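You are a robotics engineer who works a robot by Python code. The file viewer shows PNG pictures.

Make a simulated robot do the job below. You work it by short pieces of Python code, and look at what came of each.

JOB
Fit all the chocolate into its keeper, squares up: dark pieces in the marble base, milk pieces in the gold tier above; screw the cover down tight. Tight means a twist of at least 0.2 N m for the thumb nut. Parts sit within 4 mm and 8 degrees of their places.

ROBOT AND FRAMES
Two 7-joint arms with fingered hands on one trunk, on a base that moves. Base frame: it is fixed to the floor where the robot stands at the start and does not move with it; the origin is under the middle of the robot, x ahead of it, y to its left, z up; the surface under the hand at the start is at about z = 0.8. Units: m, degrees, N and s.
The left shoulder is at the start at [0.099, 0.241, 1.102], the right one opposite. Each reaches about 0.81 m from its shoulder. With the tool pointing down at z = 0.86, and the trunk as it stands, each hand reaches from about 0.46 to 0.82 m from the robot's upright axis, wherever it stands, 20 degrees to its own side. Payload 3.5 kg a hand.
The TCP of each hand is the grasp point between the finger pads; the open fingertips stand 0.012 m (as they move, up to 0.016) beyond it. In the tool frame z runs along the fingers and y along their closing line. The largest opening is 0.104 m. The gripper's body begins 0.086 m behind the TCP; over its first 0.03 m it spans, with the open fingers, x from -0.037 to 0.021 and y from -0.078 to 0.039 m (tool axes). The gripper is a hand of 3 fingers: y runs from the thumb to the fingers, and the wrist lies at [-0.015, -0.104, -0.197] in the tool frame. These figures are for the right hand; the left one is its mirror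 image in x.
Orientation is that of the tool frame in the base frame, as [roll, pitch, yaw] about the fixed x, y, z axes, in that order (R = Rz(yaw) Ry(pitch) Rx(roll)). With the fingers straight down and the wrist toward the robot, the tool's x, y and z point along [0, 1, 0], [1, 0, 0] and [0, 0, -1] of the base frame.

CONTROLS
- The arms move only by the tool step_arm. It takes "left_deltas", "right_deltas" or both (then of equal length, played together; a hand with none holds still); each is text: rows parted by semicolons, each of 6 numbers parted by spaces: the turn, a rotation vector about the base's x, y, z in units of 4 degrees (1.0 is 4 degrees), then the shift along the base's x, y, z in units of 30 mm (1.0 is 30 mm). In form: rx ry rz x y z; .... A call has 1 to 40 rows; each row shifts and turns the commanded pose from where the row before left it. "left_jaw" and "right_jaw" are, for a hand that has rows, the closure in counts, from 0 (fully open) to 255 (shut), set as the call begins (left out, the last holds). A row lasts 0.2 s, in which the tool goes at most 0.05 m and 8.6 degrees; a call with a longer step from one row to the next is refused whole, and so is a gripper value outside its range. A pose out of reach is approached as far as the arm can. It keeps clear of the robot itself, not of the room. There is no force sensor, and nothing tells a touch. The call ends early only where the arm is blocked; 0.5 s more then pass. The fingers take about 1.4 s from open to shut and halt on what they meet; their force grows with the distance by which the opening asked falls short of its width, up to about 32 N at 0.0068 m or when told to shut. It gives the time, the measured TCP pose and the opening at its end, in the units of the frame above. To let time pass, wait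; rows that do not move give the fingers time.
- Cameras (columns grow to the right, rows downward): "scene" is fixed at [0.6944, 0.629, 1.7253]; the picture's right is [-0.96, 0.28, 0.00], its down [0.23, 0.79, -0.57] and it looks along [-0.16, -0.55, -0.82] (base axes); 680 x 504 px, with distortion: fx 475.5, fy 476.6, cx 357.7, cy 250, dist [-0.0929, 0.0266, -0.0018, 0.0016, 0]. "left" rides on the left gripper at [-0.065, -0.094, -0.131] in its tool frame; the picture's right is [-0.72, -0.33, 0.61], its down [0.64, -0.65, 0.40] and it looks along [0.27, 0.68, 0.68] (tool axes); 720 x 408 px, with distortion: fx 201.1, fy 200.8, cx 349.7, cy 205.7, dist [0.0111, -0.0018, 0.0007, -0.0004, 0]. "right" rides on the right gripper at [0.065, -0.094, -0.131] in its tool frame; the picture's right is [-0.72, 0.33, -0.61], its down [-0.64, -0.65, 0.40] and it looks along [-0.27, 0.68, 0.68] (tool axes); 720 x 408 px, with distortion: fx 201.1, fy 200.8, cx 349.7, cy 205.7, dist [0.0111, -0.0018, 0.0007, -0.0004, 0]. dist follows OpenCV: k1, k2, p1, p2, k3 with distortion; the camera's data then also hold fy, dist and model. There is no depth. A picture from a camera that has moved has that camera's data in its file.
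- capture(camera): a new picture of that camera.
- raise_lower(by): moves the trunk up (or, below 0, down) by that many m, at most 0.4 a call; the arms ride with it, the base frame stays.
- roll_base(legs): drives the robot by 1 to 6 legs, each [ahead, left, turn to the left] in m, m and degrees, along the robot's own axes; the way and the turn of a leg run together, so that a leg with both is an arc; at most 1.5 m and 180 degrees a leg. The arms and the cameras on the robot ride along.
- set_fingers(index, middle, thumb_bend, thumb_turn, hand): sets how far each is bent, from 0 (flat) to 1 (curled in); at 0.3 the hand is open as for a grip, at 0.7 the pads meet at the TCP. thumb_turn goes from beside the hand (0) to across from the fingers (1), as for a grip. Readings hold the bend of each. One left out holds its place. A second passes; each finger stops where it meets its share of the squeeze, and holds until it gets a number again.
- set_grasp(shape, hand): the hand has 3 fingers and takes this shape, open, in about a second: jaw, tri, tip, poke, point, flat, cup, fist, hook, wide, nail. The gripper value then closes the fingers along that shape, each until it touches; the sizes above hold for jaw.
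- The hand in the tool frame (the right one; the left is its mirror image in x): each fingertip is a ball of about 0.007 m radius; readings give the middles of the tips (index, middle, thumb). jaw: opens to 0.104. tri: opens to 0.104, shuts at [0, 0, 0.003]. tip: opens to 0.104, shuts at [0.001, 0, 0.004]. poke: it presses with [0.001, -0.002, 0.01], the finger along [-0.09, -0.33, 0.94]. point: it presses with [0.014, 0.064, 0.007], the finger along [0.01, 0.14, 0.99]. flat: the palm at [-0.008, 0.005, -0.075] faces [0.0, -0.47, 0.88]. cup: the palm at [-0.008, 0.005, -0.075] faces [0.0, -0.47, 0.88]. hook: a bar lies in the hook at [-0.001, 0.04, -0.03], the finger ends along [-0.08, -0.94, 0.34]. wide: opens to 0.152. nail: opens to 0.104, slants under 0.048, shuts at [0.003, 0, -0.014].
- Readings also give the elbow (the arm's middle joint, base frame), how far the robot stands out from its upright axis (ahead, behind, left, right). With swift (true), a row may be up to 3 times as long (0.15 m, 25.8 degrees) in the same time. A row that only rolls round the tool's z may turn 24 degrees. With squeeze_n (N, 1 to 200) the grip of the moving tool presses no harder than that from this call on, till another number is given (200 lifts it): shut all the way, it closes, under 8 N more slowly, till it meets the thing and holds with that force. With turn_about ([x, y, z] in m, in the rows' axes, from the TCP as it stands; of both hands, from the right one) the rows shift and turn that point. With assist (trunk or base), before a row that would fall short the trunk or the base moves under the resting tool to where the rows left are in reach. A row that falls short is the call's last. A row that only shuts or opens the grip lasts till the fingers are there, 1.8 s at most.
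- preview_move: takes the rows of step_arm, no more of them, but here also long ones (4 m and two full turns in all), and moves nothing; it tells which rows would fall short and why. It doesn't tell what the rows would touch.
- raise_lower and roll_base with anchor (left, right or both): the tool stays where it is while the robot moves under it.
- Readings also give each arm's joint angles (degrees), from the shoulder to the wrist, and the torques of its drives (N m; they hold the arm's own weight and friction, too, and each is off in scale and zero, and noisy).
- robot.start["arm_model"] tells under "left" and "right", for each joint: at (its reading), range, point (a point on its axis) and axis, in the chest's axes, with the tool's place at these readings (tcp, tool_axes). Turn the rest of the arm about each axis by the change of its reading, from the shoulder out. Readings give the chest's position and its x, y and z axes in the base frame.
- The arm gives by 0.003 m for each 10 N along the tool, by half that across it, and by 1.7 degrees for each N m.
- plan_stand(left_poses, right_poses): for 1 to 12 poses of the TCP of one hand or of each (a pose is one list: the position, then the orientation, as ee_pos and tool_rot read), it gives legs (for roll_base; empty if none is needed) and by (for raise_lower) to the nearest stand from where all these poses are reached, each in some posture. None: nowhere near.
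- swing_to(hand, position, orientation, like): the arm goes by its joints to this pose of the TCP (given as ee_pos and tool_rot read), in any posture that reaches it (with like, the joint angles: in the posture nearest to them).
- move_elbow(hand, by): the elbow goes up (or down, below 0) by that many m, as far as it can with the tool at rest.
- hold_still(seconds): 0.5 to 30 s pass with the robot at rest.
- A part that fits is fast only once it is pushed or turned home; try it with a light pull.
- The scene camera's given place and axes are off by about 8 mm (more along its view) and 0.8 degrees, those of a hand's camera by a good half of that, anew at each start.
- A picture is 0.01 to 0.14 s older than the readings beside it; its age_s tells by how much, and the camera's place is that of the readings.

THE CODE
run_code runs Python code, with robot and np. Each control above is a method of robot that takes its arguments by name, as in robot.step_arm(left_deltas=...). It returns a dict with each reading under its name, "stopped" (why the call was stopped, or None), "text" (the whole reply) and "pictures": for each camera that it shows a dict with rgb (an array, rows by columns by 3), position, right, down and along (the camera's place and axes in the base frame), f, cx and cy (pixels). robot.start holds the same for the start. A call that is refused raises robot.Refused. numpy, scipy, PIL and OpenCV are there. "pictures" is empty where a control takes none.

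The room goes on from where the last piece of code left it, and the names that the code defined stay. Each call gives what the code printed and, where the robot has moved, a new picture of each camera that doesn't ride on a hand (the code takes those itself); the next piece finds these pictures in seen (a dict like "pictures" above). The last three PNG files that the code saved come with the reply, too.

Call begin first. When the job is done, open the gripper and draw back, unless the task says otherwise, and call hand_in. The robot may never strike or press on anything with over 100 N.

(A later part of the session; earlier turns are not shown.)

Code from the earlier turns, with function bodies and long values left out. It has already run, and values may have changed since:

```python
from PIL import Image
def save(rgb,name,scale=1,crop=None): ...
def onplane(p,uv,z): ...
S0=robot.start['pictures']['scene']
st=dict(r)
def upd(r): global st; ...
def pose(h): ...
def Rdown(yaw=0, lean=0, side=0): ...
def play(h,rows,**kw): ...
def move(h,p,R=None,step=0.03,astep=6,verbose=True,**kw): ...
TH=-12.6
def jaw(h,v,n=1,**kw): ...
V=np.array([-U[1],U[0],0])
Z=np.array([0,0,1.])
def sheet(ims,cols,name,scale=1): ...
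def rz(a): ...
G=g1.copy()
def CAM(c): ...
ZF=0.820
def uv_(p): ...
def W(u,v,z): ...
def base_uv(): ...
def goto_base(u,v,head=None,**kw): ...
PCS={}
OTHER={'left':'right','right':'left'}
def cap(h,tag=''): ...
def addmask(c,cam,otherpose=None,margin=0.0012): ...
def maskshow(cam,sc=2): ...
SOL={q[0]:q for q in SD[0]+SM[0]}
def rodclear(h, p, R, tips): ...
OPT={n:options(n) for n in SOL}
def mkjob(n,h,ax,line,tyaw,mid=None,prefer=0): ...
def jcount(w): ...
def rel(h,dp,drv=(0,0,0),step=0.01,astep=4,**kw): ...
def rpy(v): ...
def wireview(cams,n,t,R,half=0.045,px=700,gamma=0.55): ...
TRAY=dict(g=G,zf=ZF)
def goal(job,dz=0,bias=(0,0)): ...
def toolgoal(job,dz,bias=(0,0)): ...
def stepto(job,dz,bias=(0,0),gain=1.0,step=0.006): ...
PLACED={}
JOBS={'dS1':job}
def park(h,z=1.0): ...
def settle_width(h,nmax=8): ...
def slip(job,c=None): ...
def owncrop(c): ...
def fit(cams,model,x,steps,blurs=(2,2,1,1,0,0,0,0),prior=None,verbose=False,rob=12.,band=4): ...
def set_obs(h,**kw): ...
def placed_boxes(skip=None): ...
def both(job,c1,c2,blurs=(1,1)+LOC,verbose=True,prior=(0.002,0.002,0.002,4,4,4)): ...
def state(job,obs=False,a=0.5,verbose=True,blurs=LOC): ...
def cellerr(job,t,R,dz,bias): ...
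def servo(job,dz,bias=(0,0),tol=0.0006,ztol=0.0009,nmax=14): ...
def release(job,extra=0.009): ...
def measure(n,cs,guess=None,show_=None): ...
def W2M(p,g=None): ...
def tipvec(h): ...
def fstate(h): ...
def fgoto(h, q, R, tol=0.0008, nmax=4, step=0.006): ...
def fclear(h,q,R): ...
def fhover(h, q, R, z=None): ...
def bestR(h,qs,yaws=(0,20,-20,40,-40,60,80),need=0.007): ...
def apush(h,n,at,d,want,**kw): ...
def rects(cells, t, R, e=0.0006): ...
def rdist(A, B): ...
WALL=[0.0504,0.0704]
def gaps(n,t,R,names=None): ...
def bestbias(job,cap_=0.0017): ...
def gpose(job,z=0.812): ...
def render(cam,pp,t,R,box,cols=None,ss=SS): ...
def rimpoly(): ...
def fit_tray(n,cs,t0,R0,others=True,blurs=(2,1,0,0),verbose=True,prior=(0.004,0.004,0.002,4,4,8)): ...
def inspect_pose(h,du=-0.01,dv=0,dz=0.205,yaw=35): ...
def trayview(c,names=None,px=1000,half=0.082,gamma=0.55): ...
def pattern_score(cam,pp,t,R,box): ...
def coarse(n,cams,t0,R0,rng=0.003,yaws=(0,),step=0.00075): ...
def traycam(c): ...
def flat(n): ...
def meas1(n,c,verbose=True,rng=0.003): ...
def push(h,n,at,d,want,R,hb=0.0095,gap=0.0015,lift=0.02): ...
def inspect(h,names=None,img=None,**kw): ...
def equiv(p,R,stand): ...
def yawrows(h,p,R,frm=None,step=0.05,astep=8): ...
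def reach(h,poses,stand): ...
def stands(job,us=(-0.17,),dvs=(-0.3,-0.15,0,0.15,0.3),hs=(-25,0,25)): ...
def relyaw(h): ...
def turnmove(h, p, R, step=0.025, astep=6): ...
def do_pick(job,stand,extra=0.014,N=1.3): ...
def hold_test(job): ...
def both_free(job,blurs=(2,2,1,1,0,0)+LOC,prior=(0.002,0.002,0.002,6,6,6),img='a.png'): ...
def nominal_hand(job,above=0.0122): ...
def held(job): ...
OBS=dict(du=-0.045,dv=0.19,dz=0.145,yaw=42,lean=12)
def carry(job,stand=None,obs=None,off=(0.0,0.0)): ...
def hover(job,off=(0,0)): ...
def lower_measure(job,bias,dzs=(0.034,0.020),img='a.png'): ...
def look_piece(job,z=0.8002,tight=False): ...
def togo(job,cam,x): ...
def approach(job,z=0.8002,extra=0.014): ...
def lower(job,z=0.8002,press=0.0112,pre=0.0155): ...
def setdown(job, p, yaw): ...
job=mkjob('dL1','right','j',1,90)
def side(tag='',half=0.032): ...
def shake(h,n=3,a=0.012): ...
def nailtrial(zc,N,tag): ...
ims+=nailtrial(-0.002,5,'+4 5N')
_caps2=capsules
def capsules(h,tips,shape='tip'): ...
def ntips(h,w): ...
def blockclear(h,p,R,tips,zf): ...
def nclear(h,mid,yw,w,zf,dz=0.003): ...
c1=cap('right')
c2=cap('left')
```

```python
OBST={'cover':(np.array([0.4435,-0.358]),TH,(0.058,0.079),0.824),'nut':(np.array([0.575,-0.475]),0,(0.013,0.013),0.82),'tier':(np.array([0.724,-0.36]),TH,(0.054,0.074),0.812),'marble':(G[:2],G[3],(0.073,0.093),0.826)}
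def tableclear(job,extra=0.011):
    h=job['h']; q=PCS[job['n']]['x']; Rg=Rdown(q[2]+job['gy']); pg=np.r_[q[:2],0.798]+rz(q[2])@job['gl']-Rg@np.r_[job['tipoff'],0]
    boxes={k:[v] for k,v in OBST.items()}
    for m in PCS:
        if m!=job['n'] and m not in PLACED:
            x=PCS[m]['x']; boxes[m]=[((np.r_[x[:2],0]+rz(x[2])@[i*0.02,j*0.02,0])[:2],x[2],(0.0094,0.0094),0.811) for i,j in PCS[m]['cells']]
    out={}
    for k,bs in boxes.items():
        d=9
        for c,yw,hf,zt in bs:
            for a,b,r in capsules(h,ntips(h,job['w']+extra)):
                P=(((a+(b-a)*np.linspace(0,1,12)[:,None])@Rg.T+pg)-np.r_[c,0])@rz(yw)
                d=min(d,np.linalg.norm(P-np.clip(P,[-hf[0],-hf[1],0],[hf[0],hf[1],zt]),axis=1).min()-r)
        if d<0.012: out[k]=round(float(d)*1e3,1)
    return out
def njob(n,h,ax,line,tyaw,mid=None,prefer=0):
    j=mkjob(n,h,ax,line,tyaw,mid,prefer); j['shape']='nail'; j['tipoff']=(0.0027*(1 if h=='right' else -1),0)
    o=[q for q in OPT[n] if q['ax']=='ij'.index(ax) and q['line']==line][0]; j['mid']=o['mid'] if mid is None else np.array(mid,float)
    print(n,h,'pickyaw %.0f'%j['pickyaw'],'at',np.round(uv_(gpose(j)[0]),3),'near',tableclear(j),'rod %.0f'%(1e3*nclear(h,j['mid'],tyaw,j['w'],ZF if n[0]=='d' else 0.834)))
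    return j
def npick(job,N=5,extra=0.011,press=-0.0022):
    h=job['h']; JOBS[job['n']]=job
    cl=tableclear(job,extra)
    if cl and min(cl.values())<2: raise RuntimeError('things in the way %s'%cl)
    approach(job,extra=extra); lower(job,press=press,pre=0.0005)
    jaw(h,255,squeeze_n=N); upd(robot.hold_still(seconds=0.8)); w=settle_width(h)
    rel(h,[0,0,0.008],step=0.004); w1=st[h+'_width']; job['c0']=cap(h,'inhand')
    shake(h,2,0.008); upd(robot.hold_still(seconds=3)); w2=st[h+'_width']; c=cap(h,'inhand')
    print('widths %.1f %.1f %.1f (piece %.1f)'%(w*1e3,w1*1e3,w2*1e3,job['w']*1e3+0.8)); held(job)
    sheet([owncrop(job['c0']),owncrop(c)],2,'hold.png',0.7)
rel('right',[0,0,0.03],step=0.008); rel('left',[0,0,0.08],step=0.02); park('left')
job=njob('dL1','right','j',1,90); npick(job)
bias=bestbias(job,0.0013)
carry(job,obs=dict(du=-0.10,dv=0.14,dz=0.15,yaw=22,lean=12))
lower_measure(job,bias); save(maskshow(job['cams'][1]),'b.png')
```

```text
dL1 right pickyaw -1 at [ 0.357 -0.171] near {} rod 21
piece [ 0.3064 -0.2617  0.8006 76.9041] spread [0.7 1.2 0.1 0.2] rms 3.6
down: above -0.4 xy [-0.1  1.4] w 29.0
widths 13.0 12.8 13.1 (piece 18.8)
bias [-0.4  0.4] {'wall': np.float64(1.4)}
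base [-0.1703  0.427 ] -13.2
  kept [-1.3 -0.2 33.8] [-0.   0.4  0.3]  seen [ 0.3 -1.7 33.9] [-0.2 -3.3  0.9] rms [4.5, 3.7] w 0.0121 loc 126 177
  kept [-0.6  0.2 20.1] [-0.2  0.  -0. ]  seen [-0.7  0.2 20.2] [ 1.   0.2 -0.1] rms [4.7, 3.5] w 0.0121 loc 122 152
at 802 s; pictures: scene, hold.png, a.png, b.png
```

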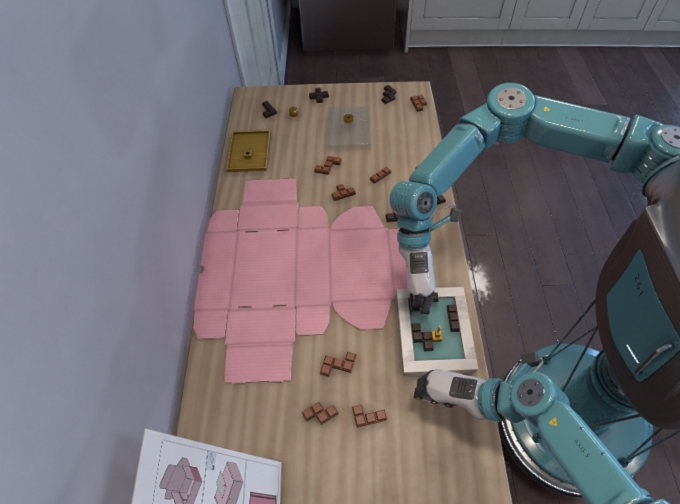

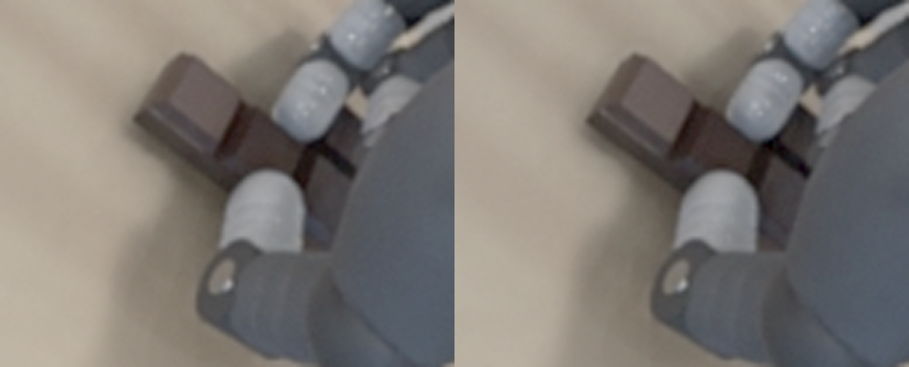

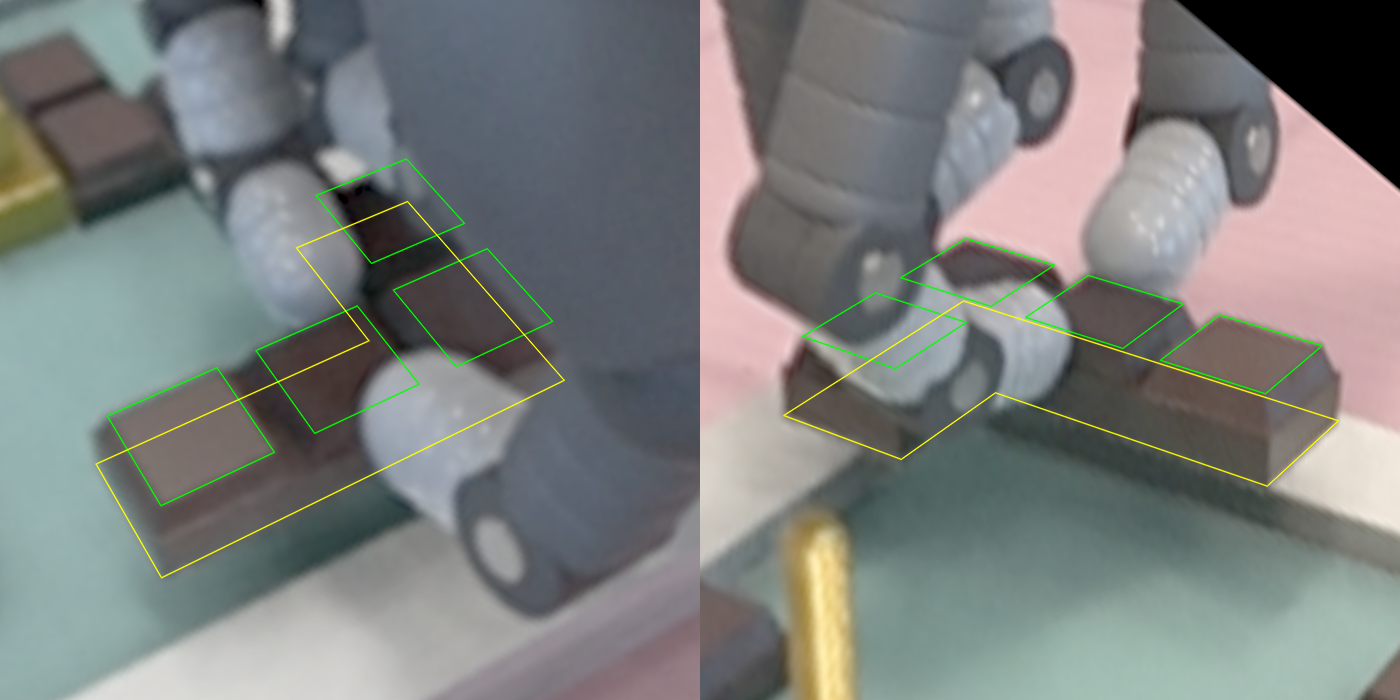

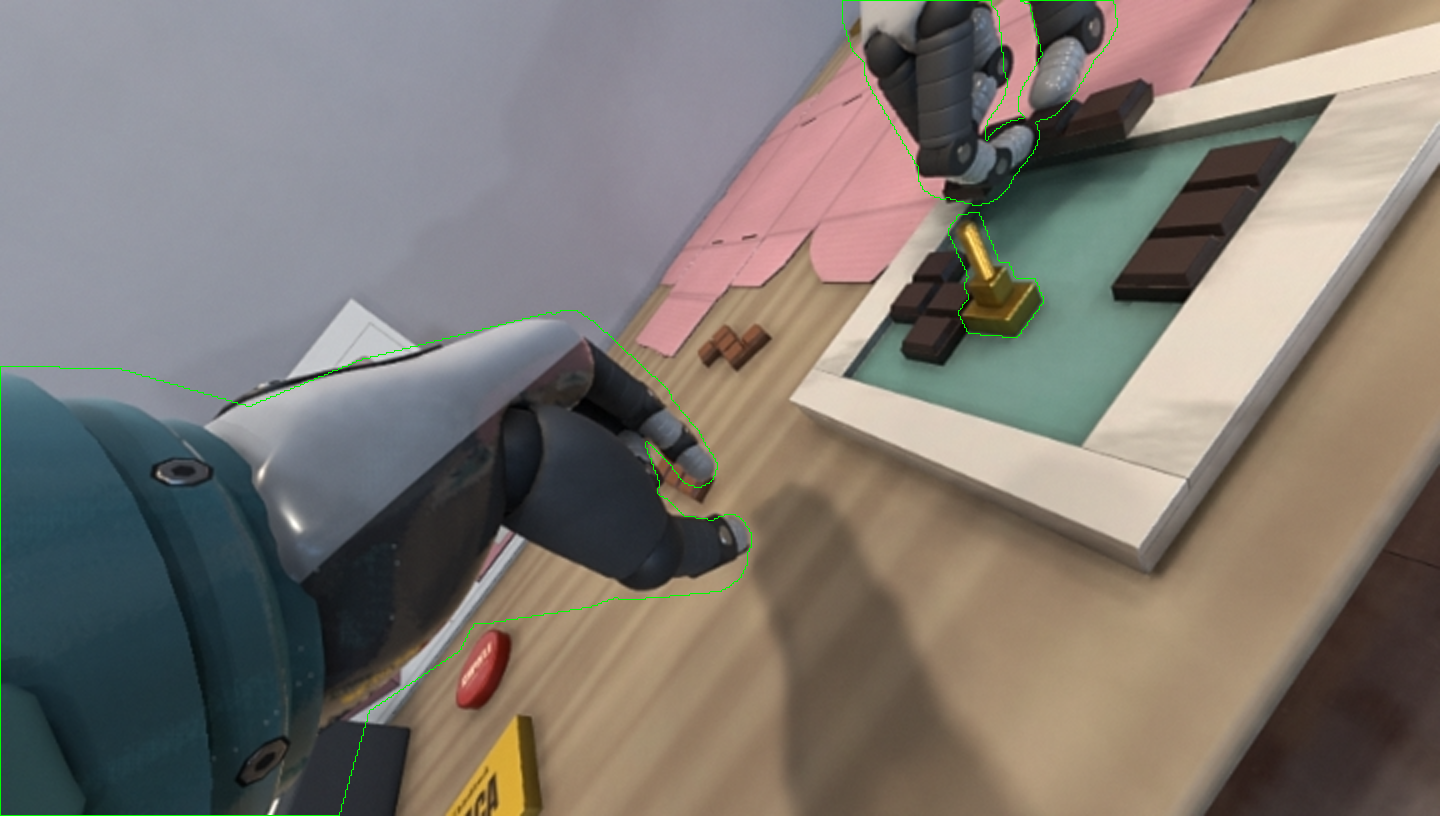

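```python
def heightmap(P,skip):
    M=W2M(P,TRAY['g']); zr=TRAY['rim']-TRAY['zf']; ow=TRAY.get('outer',(0.073,0.093))
    hgt=np.where((abs(M[:,0])>WALL[0])|(abs(M[:,1])>WALL[1]),zr,0.)
    hgt[(abs(M[:,0])>ow[0])|(abs(M[:,1])>ow[1])]=-0.01
    for m in PLACED:
        if m==skip or m[0]!=skip[0]: continue
        t,R=PLACED[m]; L=(P-t)@R
        for i,j in PCS[m]['cells']:
            d=np.maximum(abs(L[:,0]-i*0.02),abs(L[:,1]-j*0.02)); hgt=np.maximum(hgt,np.where(d<0.0095,np.interp(d,[0.0073,0.0087],[0.0111,0.0072]),0))
    return hgt
def lowest(job,bias):
    p,R=toolgoal(job,0,bias); w=job['w']/2+0.001; ys=np.r_[np.arange(w,w+0.016,0.001),-np.arange(w,w+0.016,0.001)]; y2=np.r_[np.arange(w+0.016,w+0.034,0.002),-np.arange(w+0.016,w+0.042,0.002)]
    L=np.array([[job['tipoff'][0]+x,y,-0.0058] for y in ys for x in(-0.004,0,0.004)]+[[job['tipoff'][0]+x,y,-0.0072] for y in y2 for x in(-0.005,0,0.005)])
    P=L@R.T+p
    return max(0,(heightmap(P,job['n'])+TRAY['zf']-P[:,2]).max())
def insert(job,bias,tol=0.00055,img='a.png'):
    h=job['h']; dzf=lowest(job,bias)+0.0009; print('release height %.1f'%(dzf*1e3))
    d1=max(0.0098,dzf+0.001)
    stepto(job,0.0135,bias); state(job,True)
    ok=servo(job,d1,bias,tol=tol,ztol=0.0012)
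    if not ok: return False
    d=d1
    while d>dzf+1e-4:
        d=max(dzf,d-0.003); stepto(job,d,bias,step=0.002)
        ok=servo(job,d,bias,tol=tol*(1.3 if d>0.005 else 1.8),ztol=0.001,nmax=7)
        if not ok: break
    state(job,True,a=0); sheet(wireview(job['cams'],job['n'],*job['seen'],px=600),2,img)
    return ok
def finish(job,bias,img='b.png'):
    h=job['h']; release(job,0.007); rel(h,[0,0,0.008],step=0.004); rel(h,[0,0,0.052],step=0.01)
    PLACED[job['n']]=goal(job,0,bias)
    c=inspect(h,img=img); c2=cap(OTHER[h]); print('observer:',end=''); keep=PLACED[job['n']]; meas1(job['n'],c2); PLACED[job['n']]=keep
    return c,c2
ok=insert(job,bias)
if ok: c,c2=finish(job,bias)
```

```text
release height 1.6
  kept [-0.4  0.4 13.6] [ 0.1 -0.  -0.2]  seen [-0.6  0.5 13.7] [ 0.   0.3 -2.4] rms [4.6, 3.4] w 0.0121 loc 122 151
   servo [-0.12  0.02  3.87] [ 0.1  0.1 -1.3] max 0.81
   servo [ 1.29  0.38 -0.08] [-0.  -0.2  0.4] max 1.40
   servo [ 0.03 -0.61  0.07] [-0.1  0.3 -0.2] max 0.71
   servo [-0.02 -0.12  0.22] [-0.  -0.3 -0.3] max 0.24
   servo [-0.85  1.21 -0.11] [-0.1  0.3  0.3] max 1.36
   servo [0.21 0.32 0.06] [-0.1  0.2  0.3] max 0.45
   servo [ 1.53 -0.9   1.05] [ 0.4 -0.4 -0.2] max 1.62
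   servo [-0.67 -0.09 -0.72] [ 0.   0.2 -0.3] max 0.75
   servo [0.12 1.12 0.53] [-0.1 -0.3  0.3] max 1.27
   servo [ 0.24 -0.73 -0.46] [-0.1  0.2 -0.2] max 0.81
  kept [-0.2 -0.3  1.2] [-0.1  0.2 -0.2]  seen [ 0.2 -0.3  0.7] [-1.1 -2.   0.4] rms [5.8, 3.5] w 0.0127 loc 107 153
opened 0.0251
right at [0.501  0.2227 0.8968] err mm [ 3.1 -0.2  1.8] deg [ 0.07  0.12 -0.25]
right loc n 170 med 0.07 nz [ 0.71 -0.9  -0.67] [0.   0.01 0.15] sd [0.13 0.14 0.15]
    dS1 off [-0.47 -0.51] yaw 1.1 score 0.94
    dI off [ 0.2 -0.5] yaw 0.4 score 0.94
    dL1 off [0.05 0.1 ] yaw 0.0 score 0.94
observer:    dL1 off [-0.15  0.3 ] yaw -0.6 score 0.62
at 816 s; pictures: scene, a.png, b.png
```

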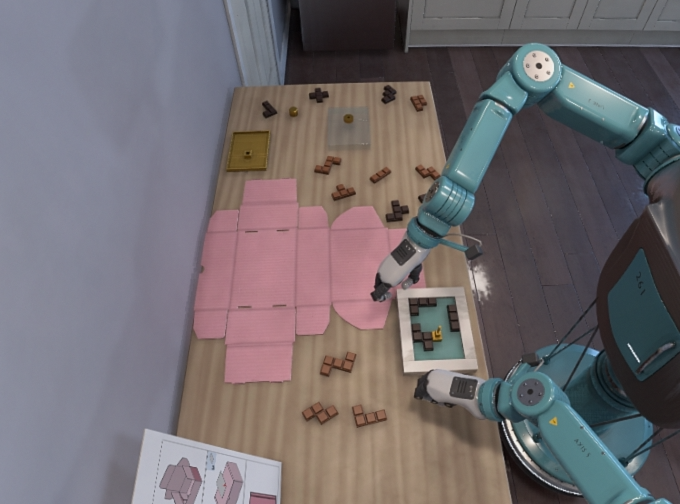

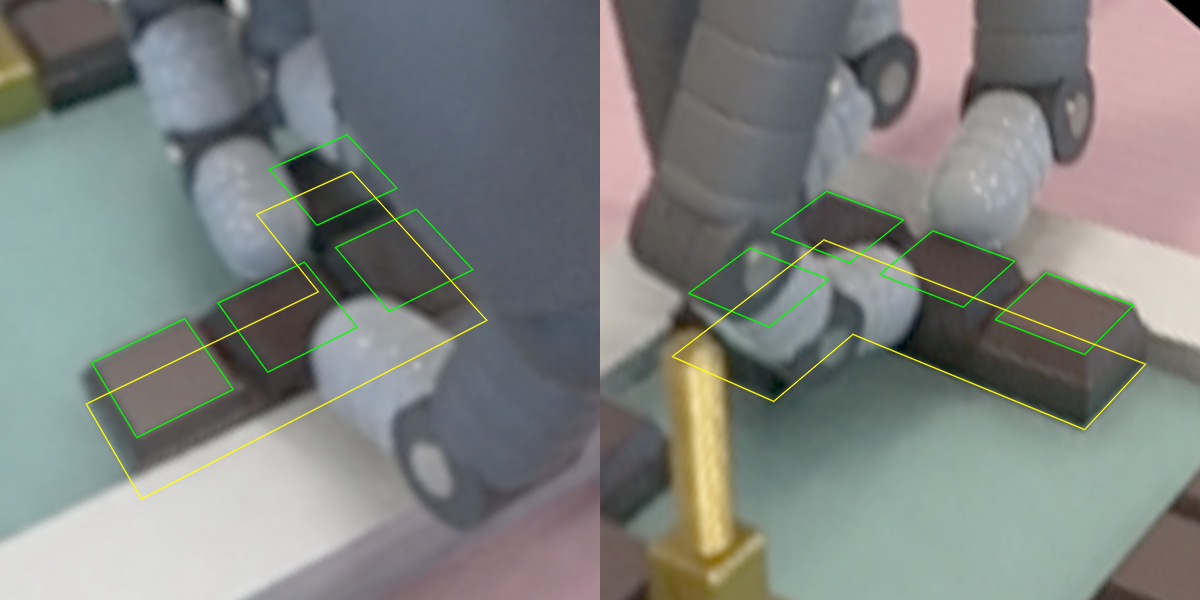

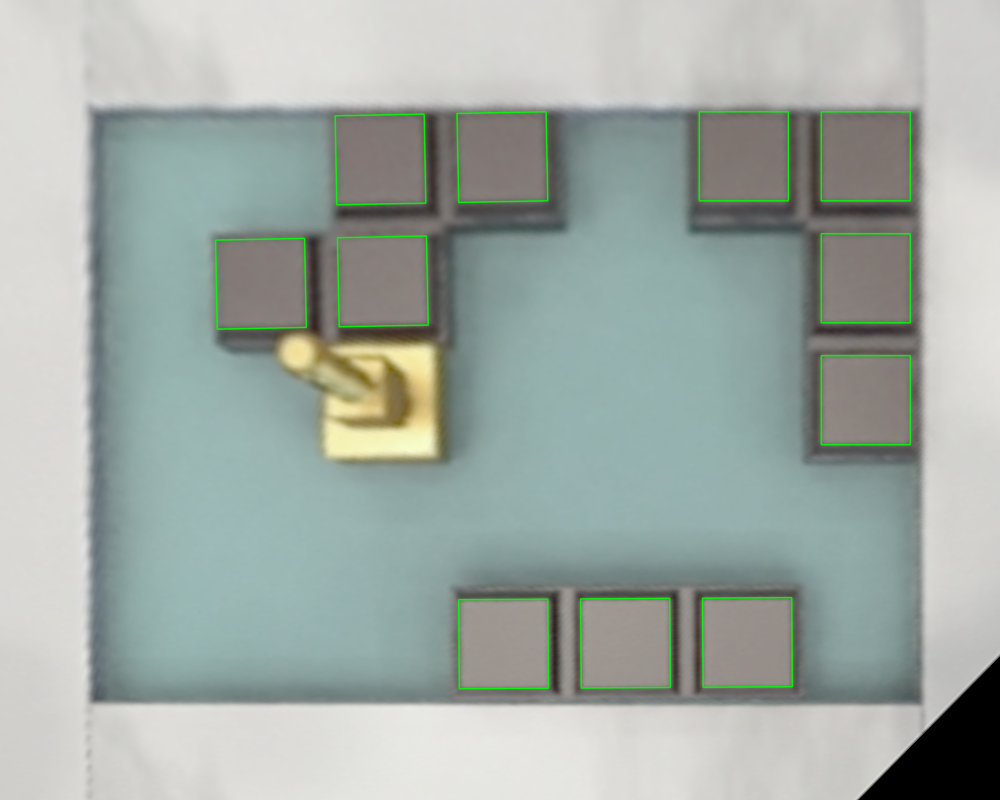

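```python
def lower(job,z=0.8002,press=0.0112,pre=0.0155):
    h=job['h']; x=np.r_[PCS[job['n']]['x'][:2],z,PCS[job['n']]['x'][2]]; job['above']=pre
    def where():
        cam=CAM(cap(h,'pick')); zv=cam['tcp'][2]-z
        if job.get('shape')=='nail':
            try:
                dp,dr,xx,sd,rms=look_piece(job,z,tight=True); zv=zv-(xx[2]-z)*1.0
            except RuntimeError: pass
        return cam,zv
    cam=CAM(cap(h,'pick')); dp,dr=togo(job,cam,x); rel(h,dp+0.006*Z,dr,step=0.006)
    job['above']=press
    for it in range(6):
        cam,zv=where(); dp,dr=togo(job,cam,x); dp[2]=press-zv
        if it>0 and abs(dp[:2]).max()<0.0011+0.0001*it and -0.0005<dp[2]<0.0012 and abs(dr[2])<1.0: break
        if it<5: rel(h,dp*(1 if it==0 else 0.7),dr*0.8,step=0.004)
    job['th']=cam['R'].T@(x[:3]-cam['tcp']); job['Rh']=cam['R'].T@rz(x[3])
    print('down: above %.1f'%(zv*1e3),'xy',np.round(dp[:2]*1e3,1),'w %.1f'%(st[h+'_width']*1e3),'tries',it)
    if zv>press+0.0012: raise RuntimeError('too high')
def insert(job,bias,tol=0.00055,img='a.png'):
    h=job['h']; dzf=lowest(job,bias)+0.0009; print('release height %.1f'%(dzf*1e3))
    d1=max(0.0095,dzf+0.0015)
    ok=servo(job,d1,bias,tol=tol,ztol=0.0012)
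    if not ok: return False
    stepto(job,dzf,bias,step=0.002)
    ok=servo(job,dzf,bias,tol=tol*(1.1 if dzf>0.005 else 1.6),ztol=0.0009,nmax=12)
    state(job,True,a=0); sheet(wireview(job['cams'],job['n'],*job['seen'],px=600),2,img)
    return ok
def fetch(job,stand,press=-0.0018,**kw):
    for h in('left','right'):
        if pose(h)[0][2]<0.97: park(h)
    goto_base(stand[0],stand[1],TH+stand[2]); npick(job,press=press,**kw)
job=njob('dS2','right','i',3,0)
fetch(job,(-0.2,0.17,0))
bias=bestbias(job,0.0013)
carry(job,obs=dict(du=-0.05,dv=0.225,dz=0.145,yaw=45,lean=12))
lower_measure(job,bias); save(maskshow(job['cams'][1]),'b.png')
```

```text
dS2 right pickyaw 20 at [0.297 0.017] near {} rod 10
base [-0.198   0.1649] -12.2
piece [ 0.3054 -0.0629  0.8006 97.024 ] spread [0.8 0.6 0.4 0.3] rms 2.6
down: above -1.7 xy [ 0.3 -0.1] w 49.5 tries 1
widths 33.0 32.5 32.5 (piece 38.8)
bias [-0.4  0. ] {'wall': np.float64(0.6), 'post': np.float64(1.6), 'dS1': np.float64(0.6)}
base [-0.1735  0.4188] -12.2
right at [0.5    0.1901 0.8771] err mm [-1.9 -1.2 -2. ] deg [0. 0. 0.]
  kept [-0.8 -0.3 34.2] [-0.1  0.1 -0.2]  seen [-2.3 -1.1 34.3] [-1.7  0.1  0.8] rms [2.8, 3.6] w 0.0329 loc 115 116
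  kept [-0.   1.1 21.2] [ 0.1  0.  -0. ]  seen [-0.1  1.  21.3] [-0.3  0.7 -0.1] rms [3.6, 3.4] w 0.0329 loc 110 98
at 856 s; pictures: scene, hold.png, a.png, b.png
```

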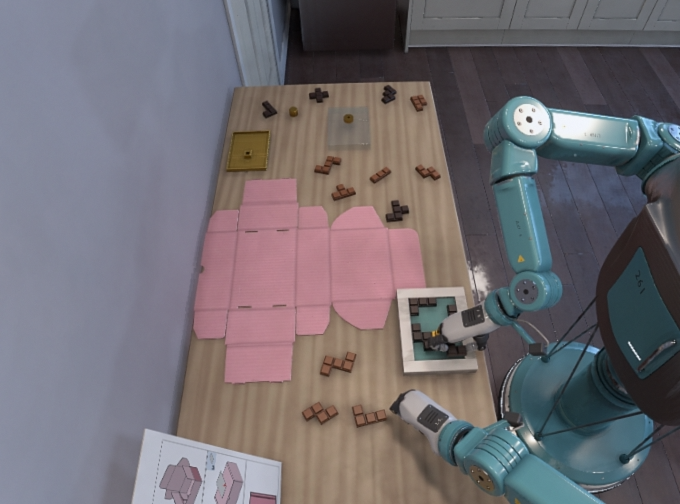

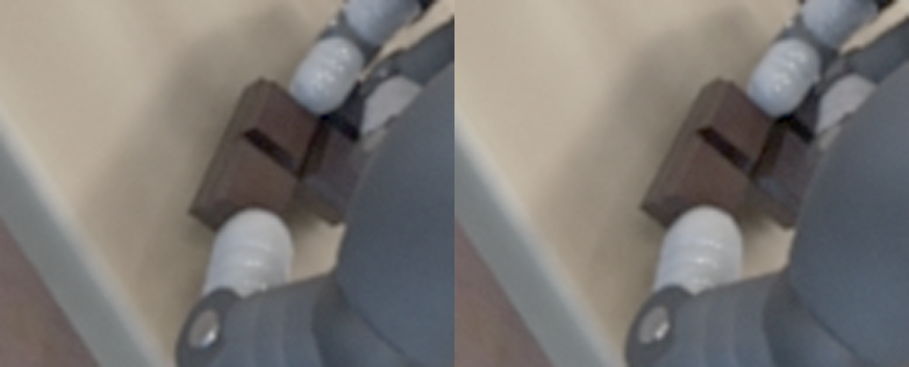

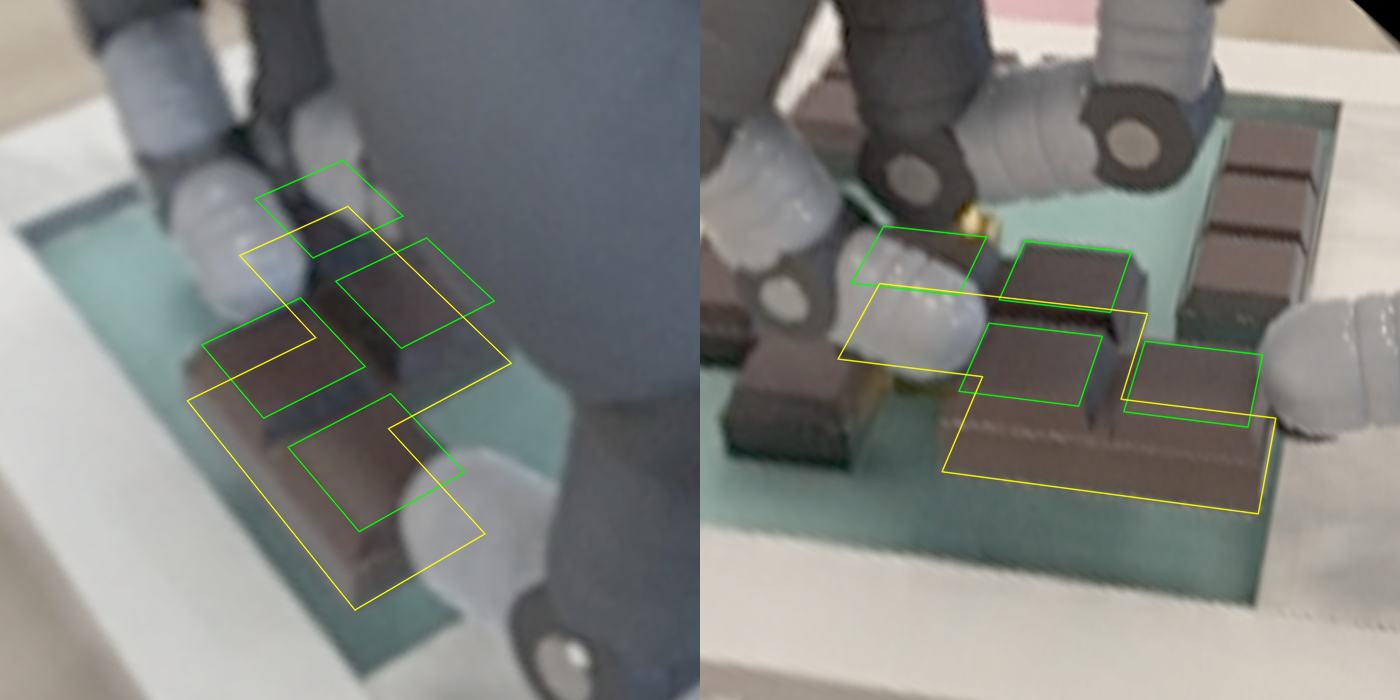

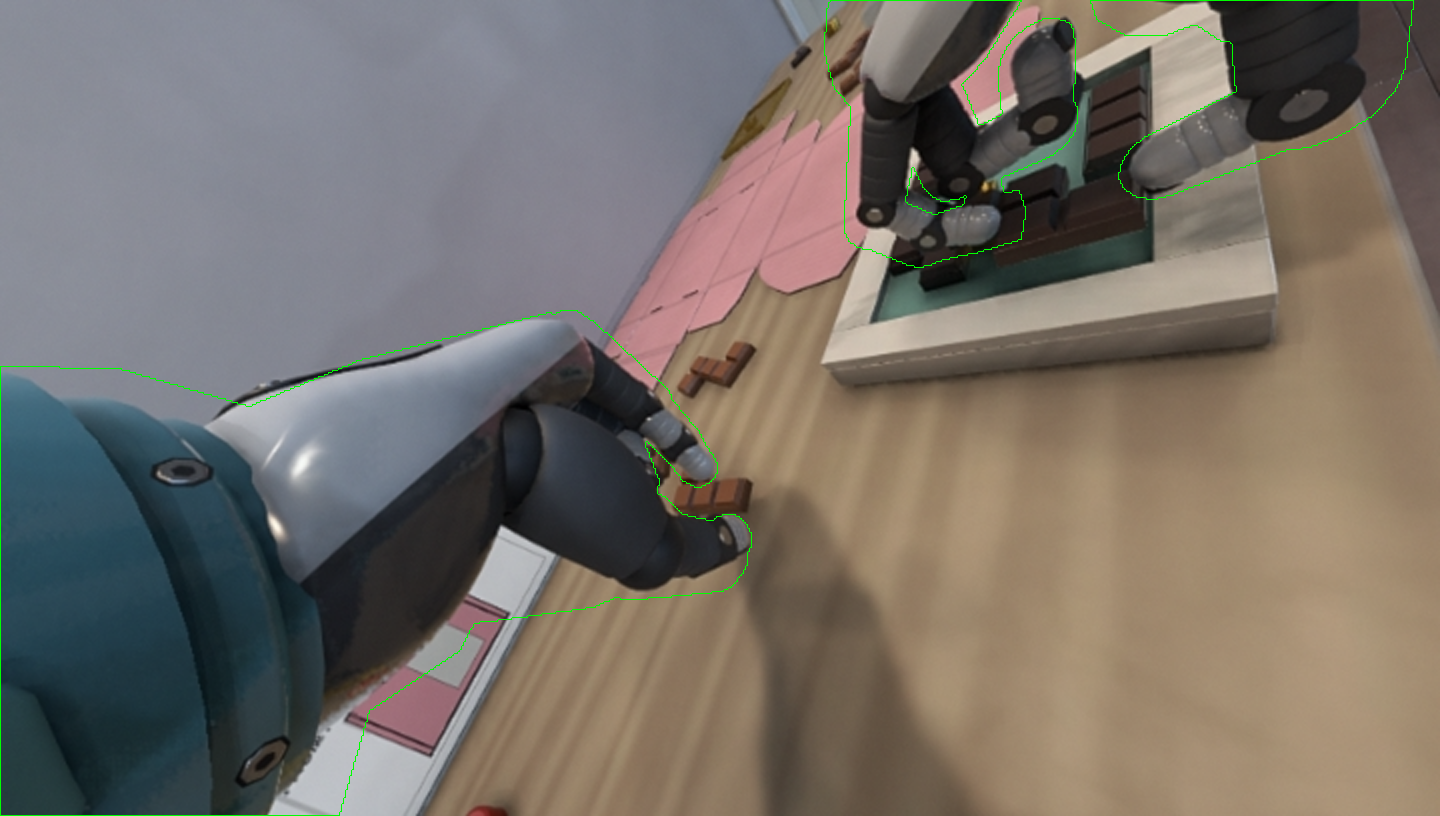

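```python
bias=(-0.0003,0.0)
stepto(job,0.0145,bias); state(job,True)
ok=insert(job,bias,tol=0.0005)
if ok: c,c2=finish(job,bias)
```

```text
kept [-1.5 -1.1 15. ] [-0.1 -0.1 -0.1]  seen [-1.6 -0.9 15.1] [-0.4  0.3 -0.2] rms [3.8, 3.4] w 0.0329 loc 109 92
release height 2.4
   servo [-1.23 -1.01  5.53] [-0.3  0.1 -0.1] max 1.27
   servo [ 0.82  1.42 -0.78] [ 0.2  0.1 -0.1] max 1.48
   servo [ 0.06 -0.14  0.07] [ 0.2  0.1 -0.1] max 0.20
   servo [-0.22 -1.02 -1.2 ] [-0.3 -0.4  0.5] max 1.28
   servo [ 0.69 -0.22  0.68] [-0.3  0.1 -0. ] max 0.70
  kept [ 0.4 -0.2  3.1] [-0.3  0.1 -0. ]  seen [0.4 0.4 3.9] [ 3.  -1.1 -0.1] rms [3.8, 5.0] w 0.0328 loc 90 70
opened 0.045
right at [0.4991 0.2262 0.8932] err mm [ 1.2  3.3 -1.8] deg [-0.03  0.1   0.05]
right loc n 148 med 0.07 nz [ 0.61 -0.78 -0.15] [0.03 0.02 0.09] sd [0.13 0.14 0.15]
    dS1 off [ 0.08 -0.31] yaw 0.5 score 0.94
    dI off [ 0.2 -0.5] yaw 0.4 score 0.94
    dL1 off [0.05 0.2 ] yaw 0.0 score 0.93
    dS2 off [ 0.55 -0.45] yaw 0.9 score 0.92
observer:    dS2 off [0.45 0.  ] yaw 0.9 score 0.72
at 866 s; pictures: scene, a.png, b.png
```

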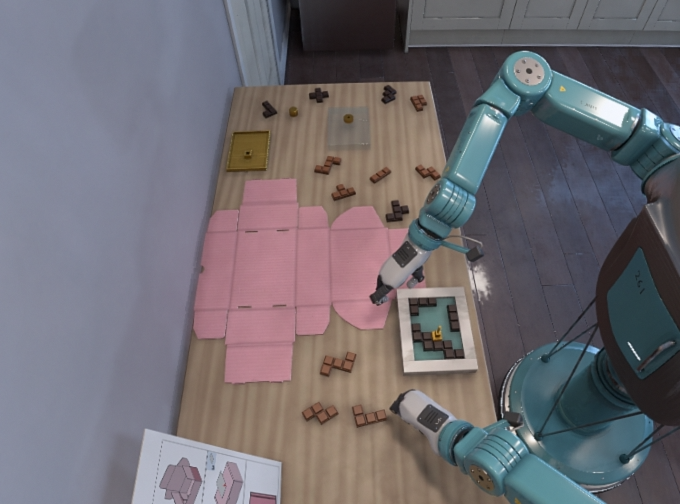

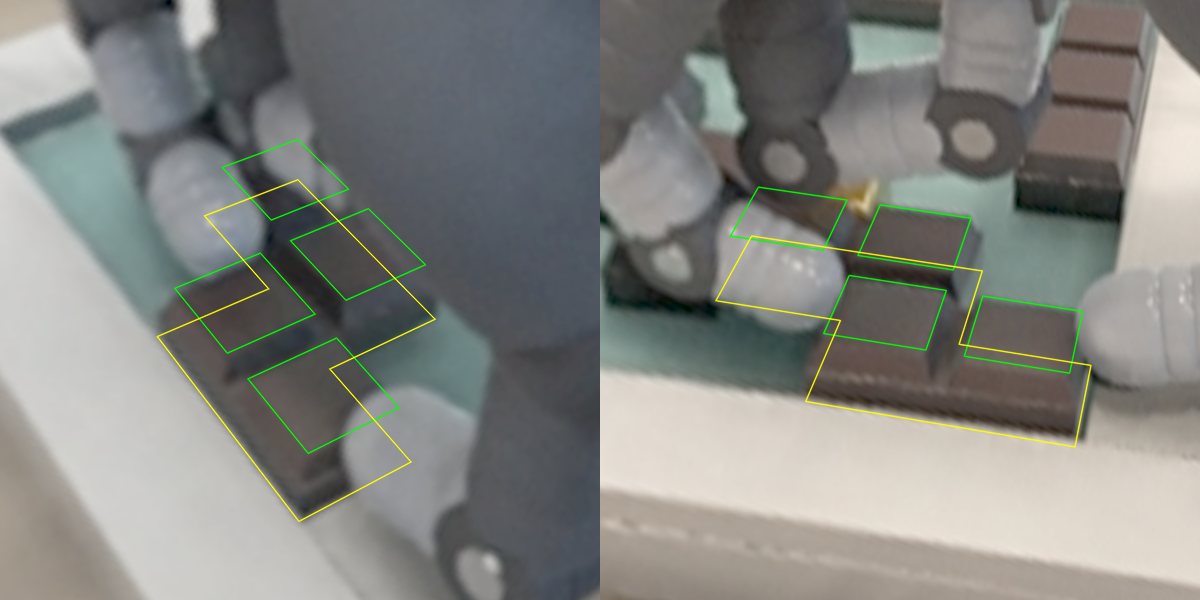

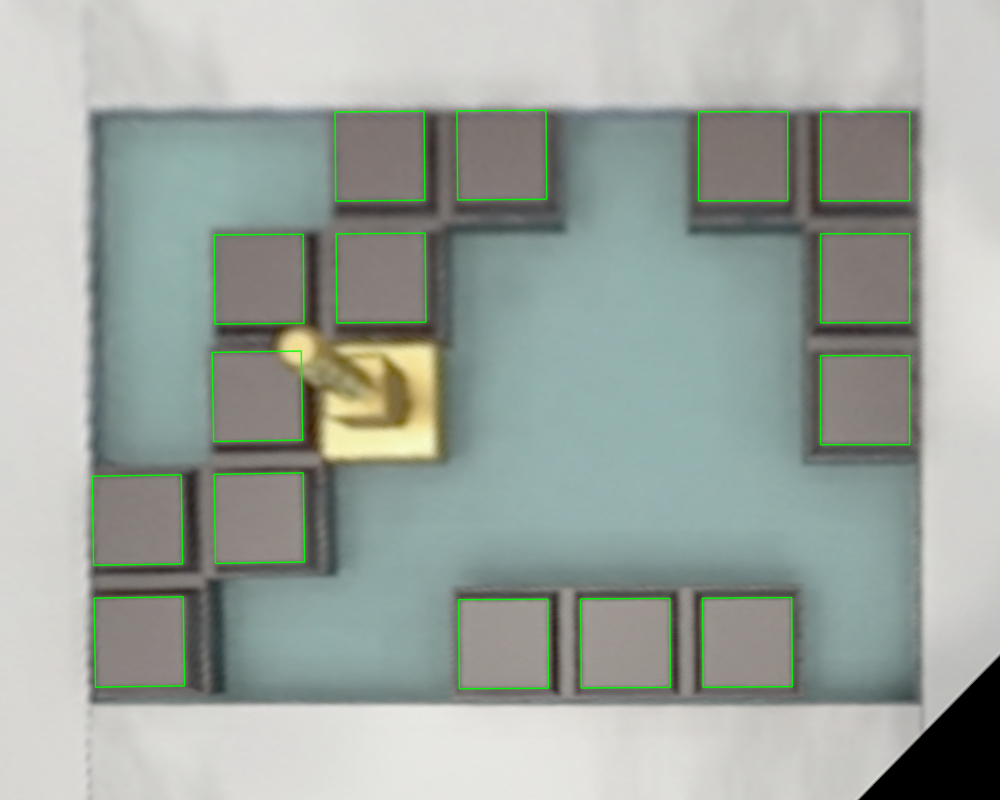

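```python
park('left'); park('right')
job=njob('dL2','left','j',1,-90)
stands(job,us=(-0.03,),dvs=(-0.45,-0.35,-0.25,-0.15,-0.05),hs=(0,15))
j2=njob('dL2','right','j',1,-90); stands(j2,us=(-0.03,),dvs=(0.35,0.25,0.15,0.05),hs=(0,))
bestbias(job,0.0013)
```

```text
left at [0.549  0.4507 0.9369] err mm [-1.7 -1.3 -3.1] deg [ 0.03  0.14 -0.  ]
left at [0.5222 0.5584 1.0028] err mm [ 1.1 -0.7  2.8] deg [0.09 0.18 0.2 ]
right at [0.4172 0.0954 1.0017] err mm [0.8 4.8 1.7] deg [0.4  0.02 0.2 ]
dL2 left pickyaw 31 at [ 0.732 -0.362] near {} rod 5
dL2 left pickyaw 31 [ 0.7317 -0.3617]
  u -0.03 head 0 [(-0.45, '-'), (-0.35, 'ok'), (-0.25, 'ok'), (-0.15, '-'), (-0.05, '-')]
  u -0.03 head 15 [(-0.45, '-'), (-0.35, '-'), (-0.25, '-'), (-0.15, '-'), (-0.05, '-')]
dL2 right pickyaw 31 at [ 0.732 -0.362] near {} rod 2
dL2 right pickyaw 31 [ 0.7317 -0.3617]
  u -0.03 head 0 [(0.35, '-'), (0.25, '-'), (0.15, '-'), (0.05, '-')]
bias [0.2 0. ] {'wall': np.float64(0.8), 'dS1': np.float64(1.3), 'dS2': np.float64(0.9)}
at 872 s; pictures: scene
```

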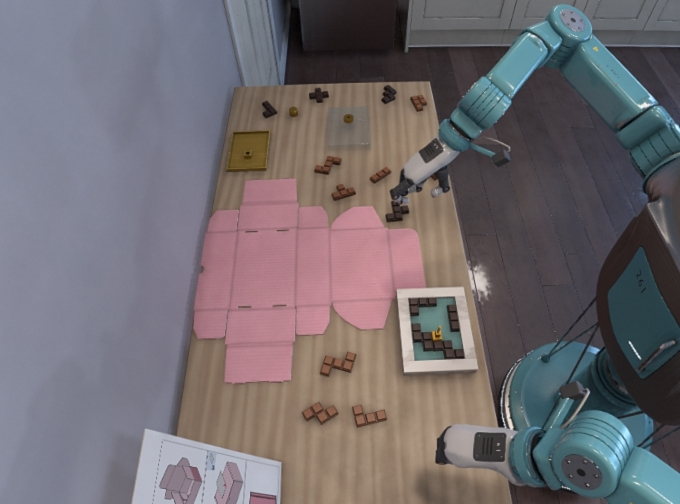

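```python
print('cabinet foot',[np.round(uv_(q),2) for q in onplane(S0,[[410,50],[550,45],[350,50],[300,60]],0.0)])
def carry(job,stand=None,obs=None,off=(0.0,0.0)):
    h=job['h']; o=OTHER[h]; sg=1 if h=='left' else -1
    po,_=pose(o)
    if po[2]<0.97: park(o)
    p,R=pose(h); zc=0.856
    move(h,[p[0],p[1],zc],None,step=0.01,verbose=False); held(job)
    b=base_uv()
    stand=stand or (-0.19,(0.42 if h=='right' else 0.335))
    turnmove(h,W(b[0]+0.63,max(b[1]+sg*0.13,-0.36),zc),Rdown(TH+0.5*job['tyaw']),step=0.02); held(job)
    if b[1]<-0.45:
        goto_base(-0.10,-0.1); b=base_uv(); turnmove(h,W(b[0]+0.63,b[1]+sg*0.13,zc),Rdown(TH+0.5*job['tyaw']),step=0.02)
    if h=='left' or job['n'][0]=='m' or b[1]>0.45: rel(h,[0,0,0.022],step=0.008)
    goto_base(stand[0]+0.02,stand[1]); held(job)
    set_obs(o,**dict(OBS,**(obs or {})))
    hover(job,off)
jaw('right',200)
fetch(job,(-0.03,-0.64,0))
bias=bestbias(job,0.0013)
carry(job,obs=dict(du=-0.10,dv=0.12,dz=0.15,yaw=20,lean=12))
lower_measure(job,bias); save(maskshow(job['cams'][1]),'b.png')
```

```text
cabinet foot [array([ 0.04, -1.96]), array([-0.89, -1.99]), array([ 0.42, -1.98]), array([ 0.74, -1.89])]
base [-0.0375 -0.6325] -13.7
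piece [  0.6314  -0.4981   0.8005 288.5319] spread [0.4 1.2 0.3 0.4] rms 3.3
down: above -2.0 xy [ 0.2 -0.6] w 28.6 tries 3
widths 13.2 12.8 12.2 (piece 18.8)
bias [0.2 0. ] {'wall': np.float64(0.8), 'dS1': np.float64(1.3), 'dS2': np.float64(0.9)}
base [-0.1007 -0.1087] -13.6
base [-0.1761  0.3349] -12.3
right at [0.4348 0.1449 0.8642] err mm [ 0.5  3.1 -3.2] deg [ 0.11 -0.09 -0.1 ]
  kept [ 2.   0.1 33.3] [ 0.2 -0.   0.2]  seen [ 2.6  0.5 32. ] [ 2.1 -3.6 -0.4] rms [4.2, 3.8] w 0.0133 loc 104 125
  kept [-0.3 -0.6 20.9] [-0.4  0.3 -0.2]  seen [-0.3 -0.6 21.2] [-0.4  0.7  0. ] rms [4.8, 3.5] w 0.0133 loc 101 109
at 922 s; pictures: scene, hold.png, a.png, b.png
```

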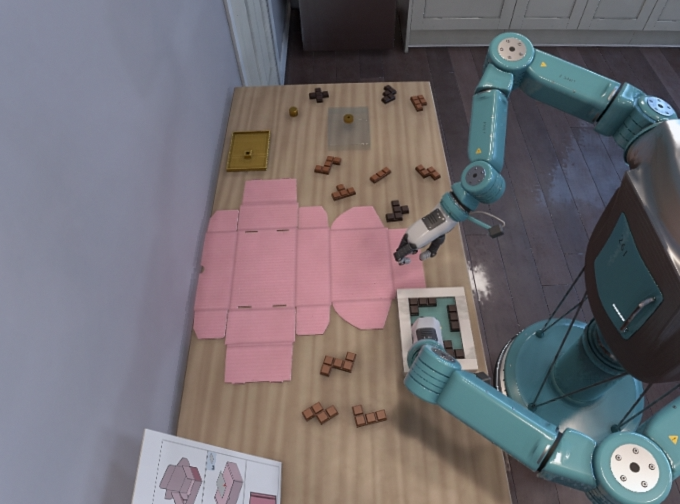

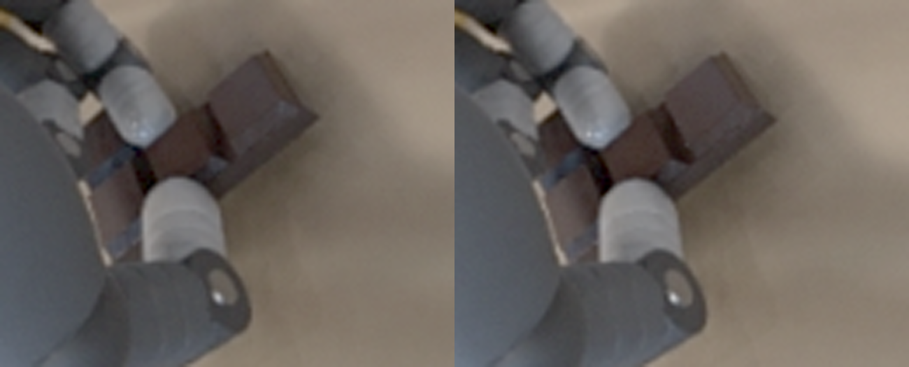

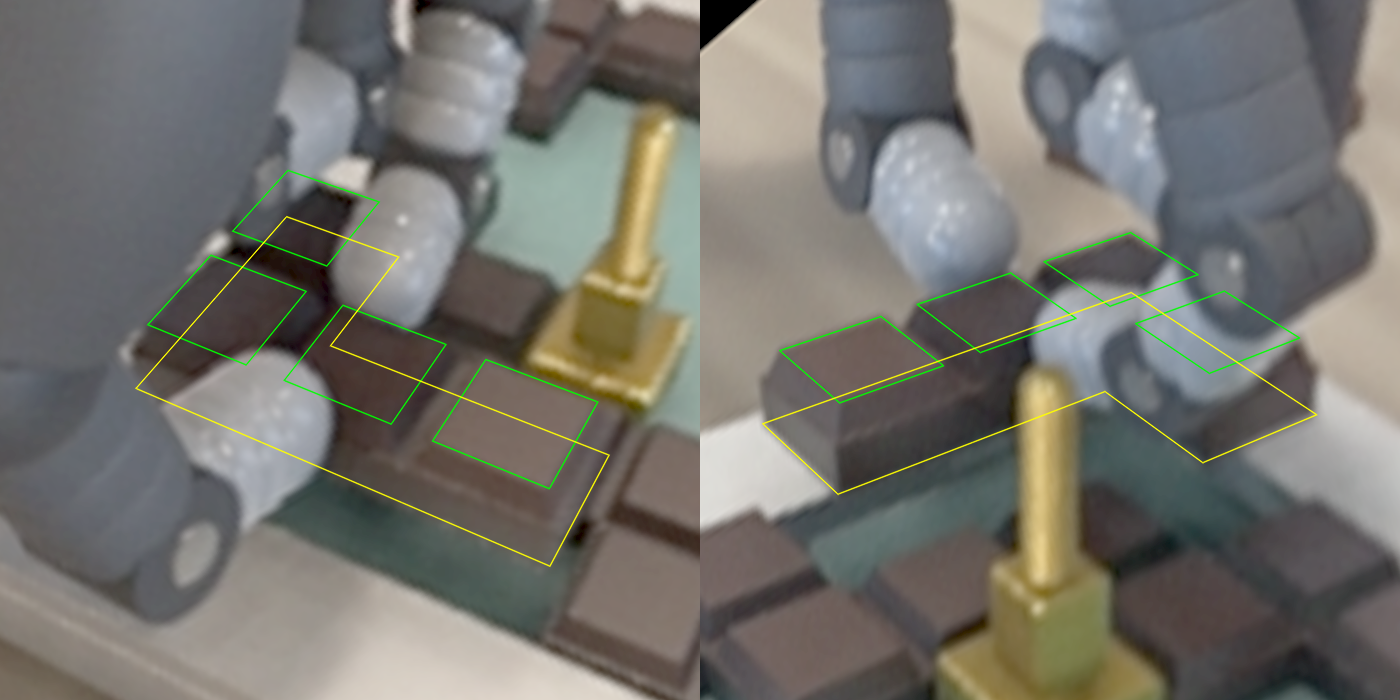

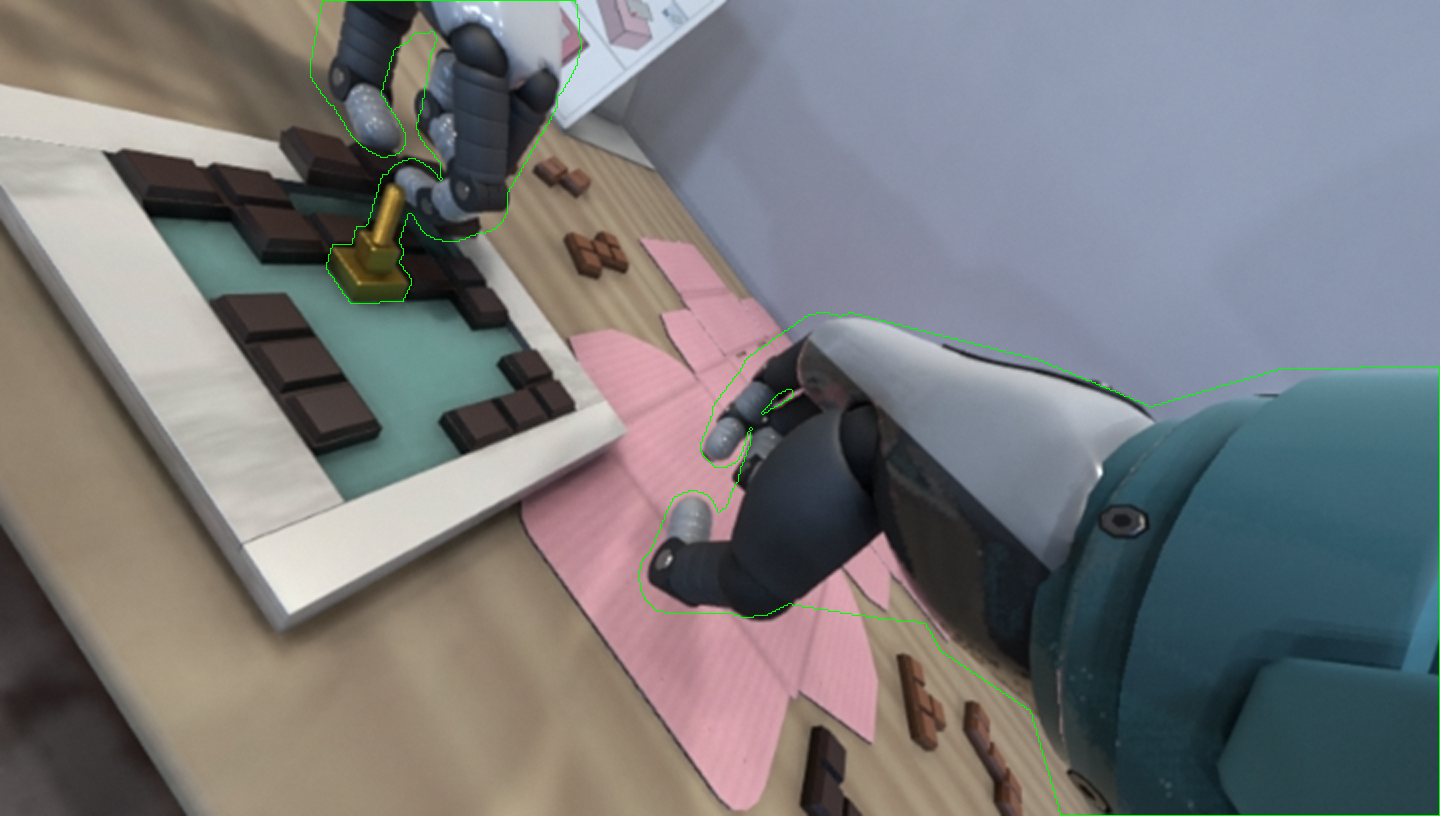

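```python
stepto(job,0.0145,bias); state(job,True); ok=insert(job,bias,tol=0.0005)
print(ok)
if ok: c,c2=finish(job,bias)
```

```text
kept [ 0.1  1.1 14.6] [ 0.1 -0.  -0.1]  seen [ 0.2  0.9 14.3] [-0.   0.  -0.2] rms [4.9, 3.3] w 0.0133 loc 96 109
release height 6.4
   servo [-0.07  1.02  4.98] [ 0.1 -0.  -0.1] max 1.09
   servo [-1.39 -0.25 -0.09] [ 0.   0.1 -0.2] max 1.46
   servo [-0.5  -0.5  -0.43] [-0.   0.1  0.4] max 0.72
   servo [-0.37 -0.3  -0.32] [ 0.   0.1 -0.1] max 0.43
   servo [1.23 0.48 0.24] [-0.1  0.  -0.1] max 1.27
   servo [ 0.08  0.03 -0.25] [-0.  -0.2  0.2] max 0.17
  kept [0.3 0.  6.1] [-0.  -0.2  0.2]  seen [0.5 0.7 6.2] [-2.6 -2.1  1.8] rms [5.3, 3.6] w 0.0128 loc 86 113
True
opened 0.0251
left at [0.5204 0.3056 0.8972] err mm [ 2.7 -3.6  2.2] deg [0.14 0.   0.35]
left loc n 124 med 0.09 nz [ 1.1   0.32 -0.79] [-0.   -0.03  0.01] sd [0.13 0.17 0.15]
    dS1 off [ 0.18 -0.31] yaw 0.5 score 0.84
    dI off [ 0.2 -0.4] yaw 0.1 score 0.89
    dL1 off [0.25 0.2 ] yaw 0.0 score 0.95
    dS2 off [ 0.35 -0.55] yaw 1.5 score 0.52
    dL2 off [-0.55 -0.4 ] yaw 0.0 score 0.58
observer:    dL2 off [-0.55 -0.  ] yaw 1.2 score 0.73
at 933 s; pictures: scene, a.png, b.png
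```

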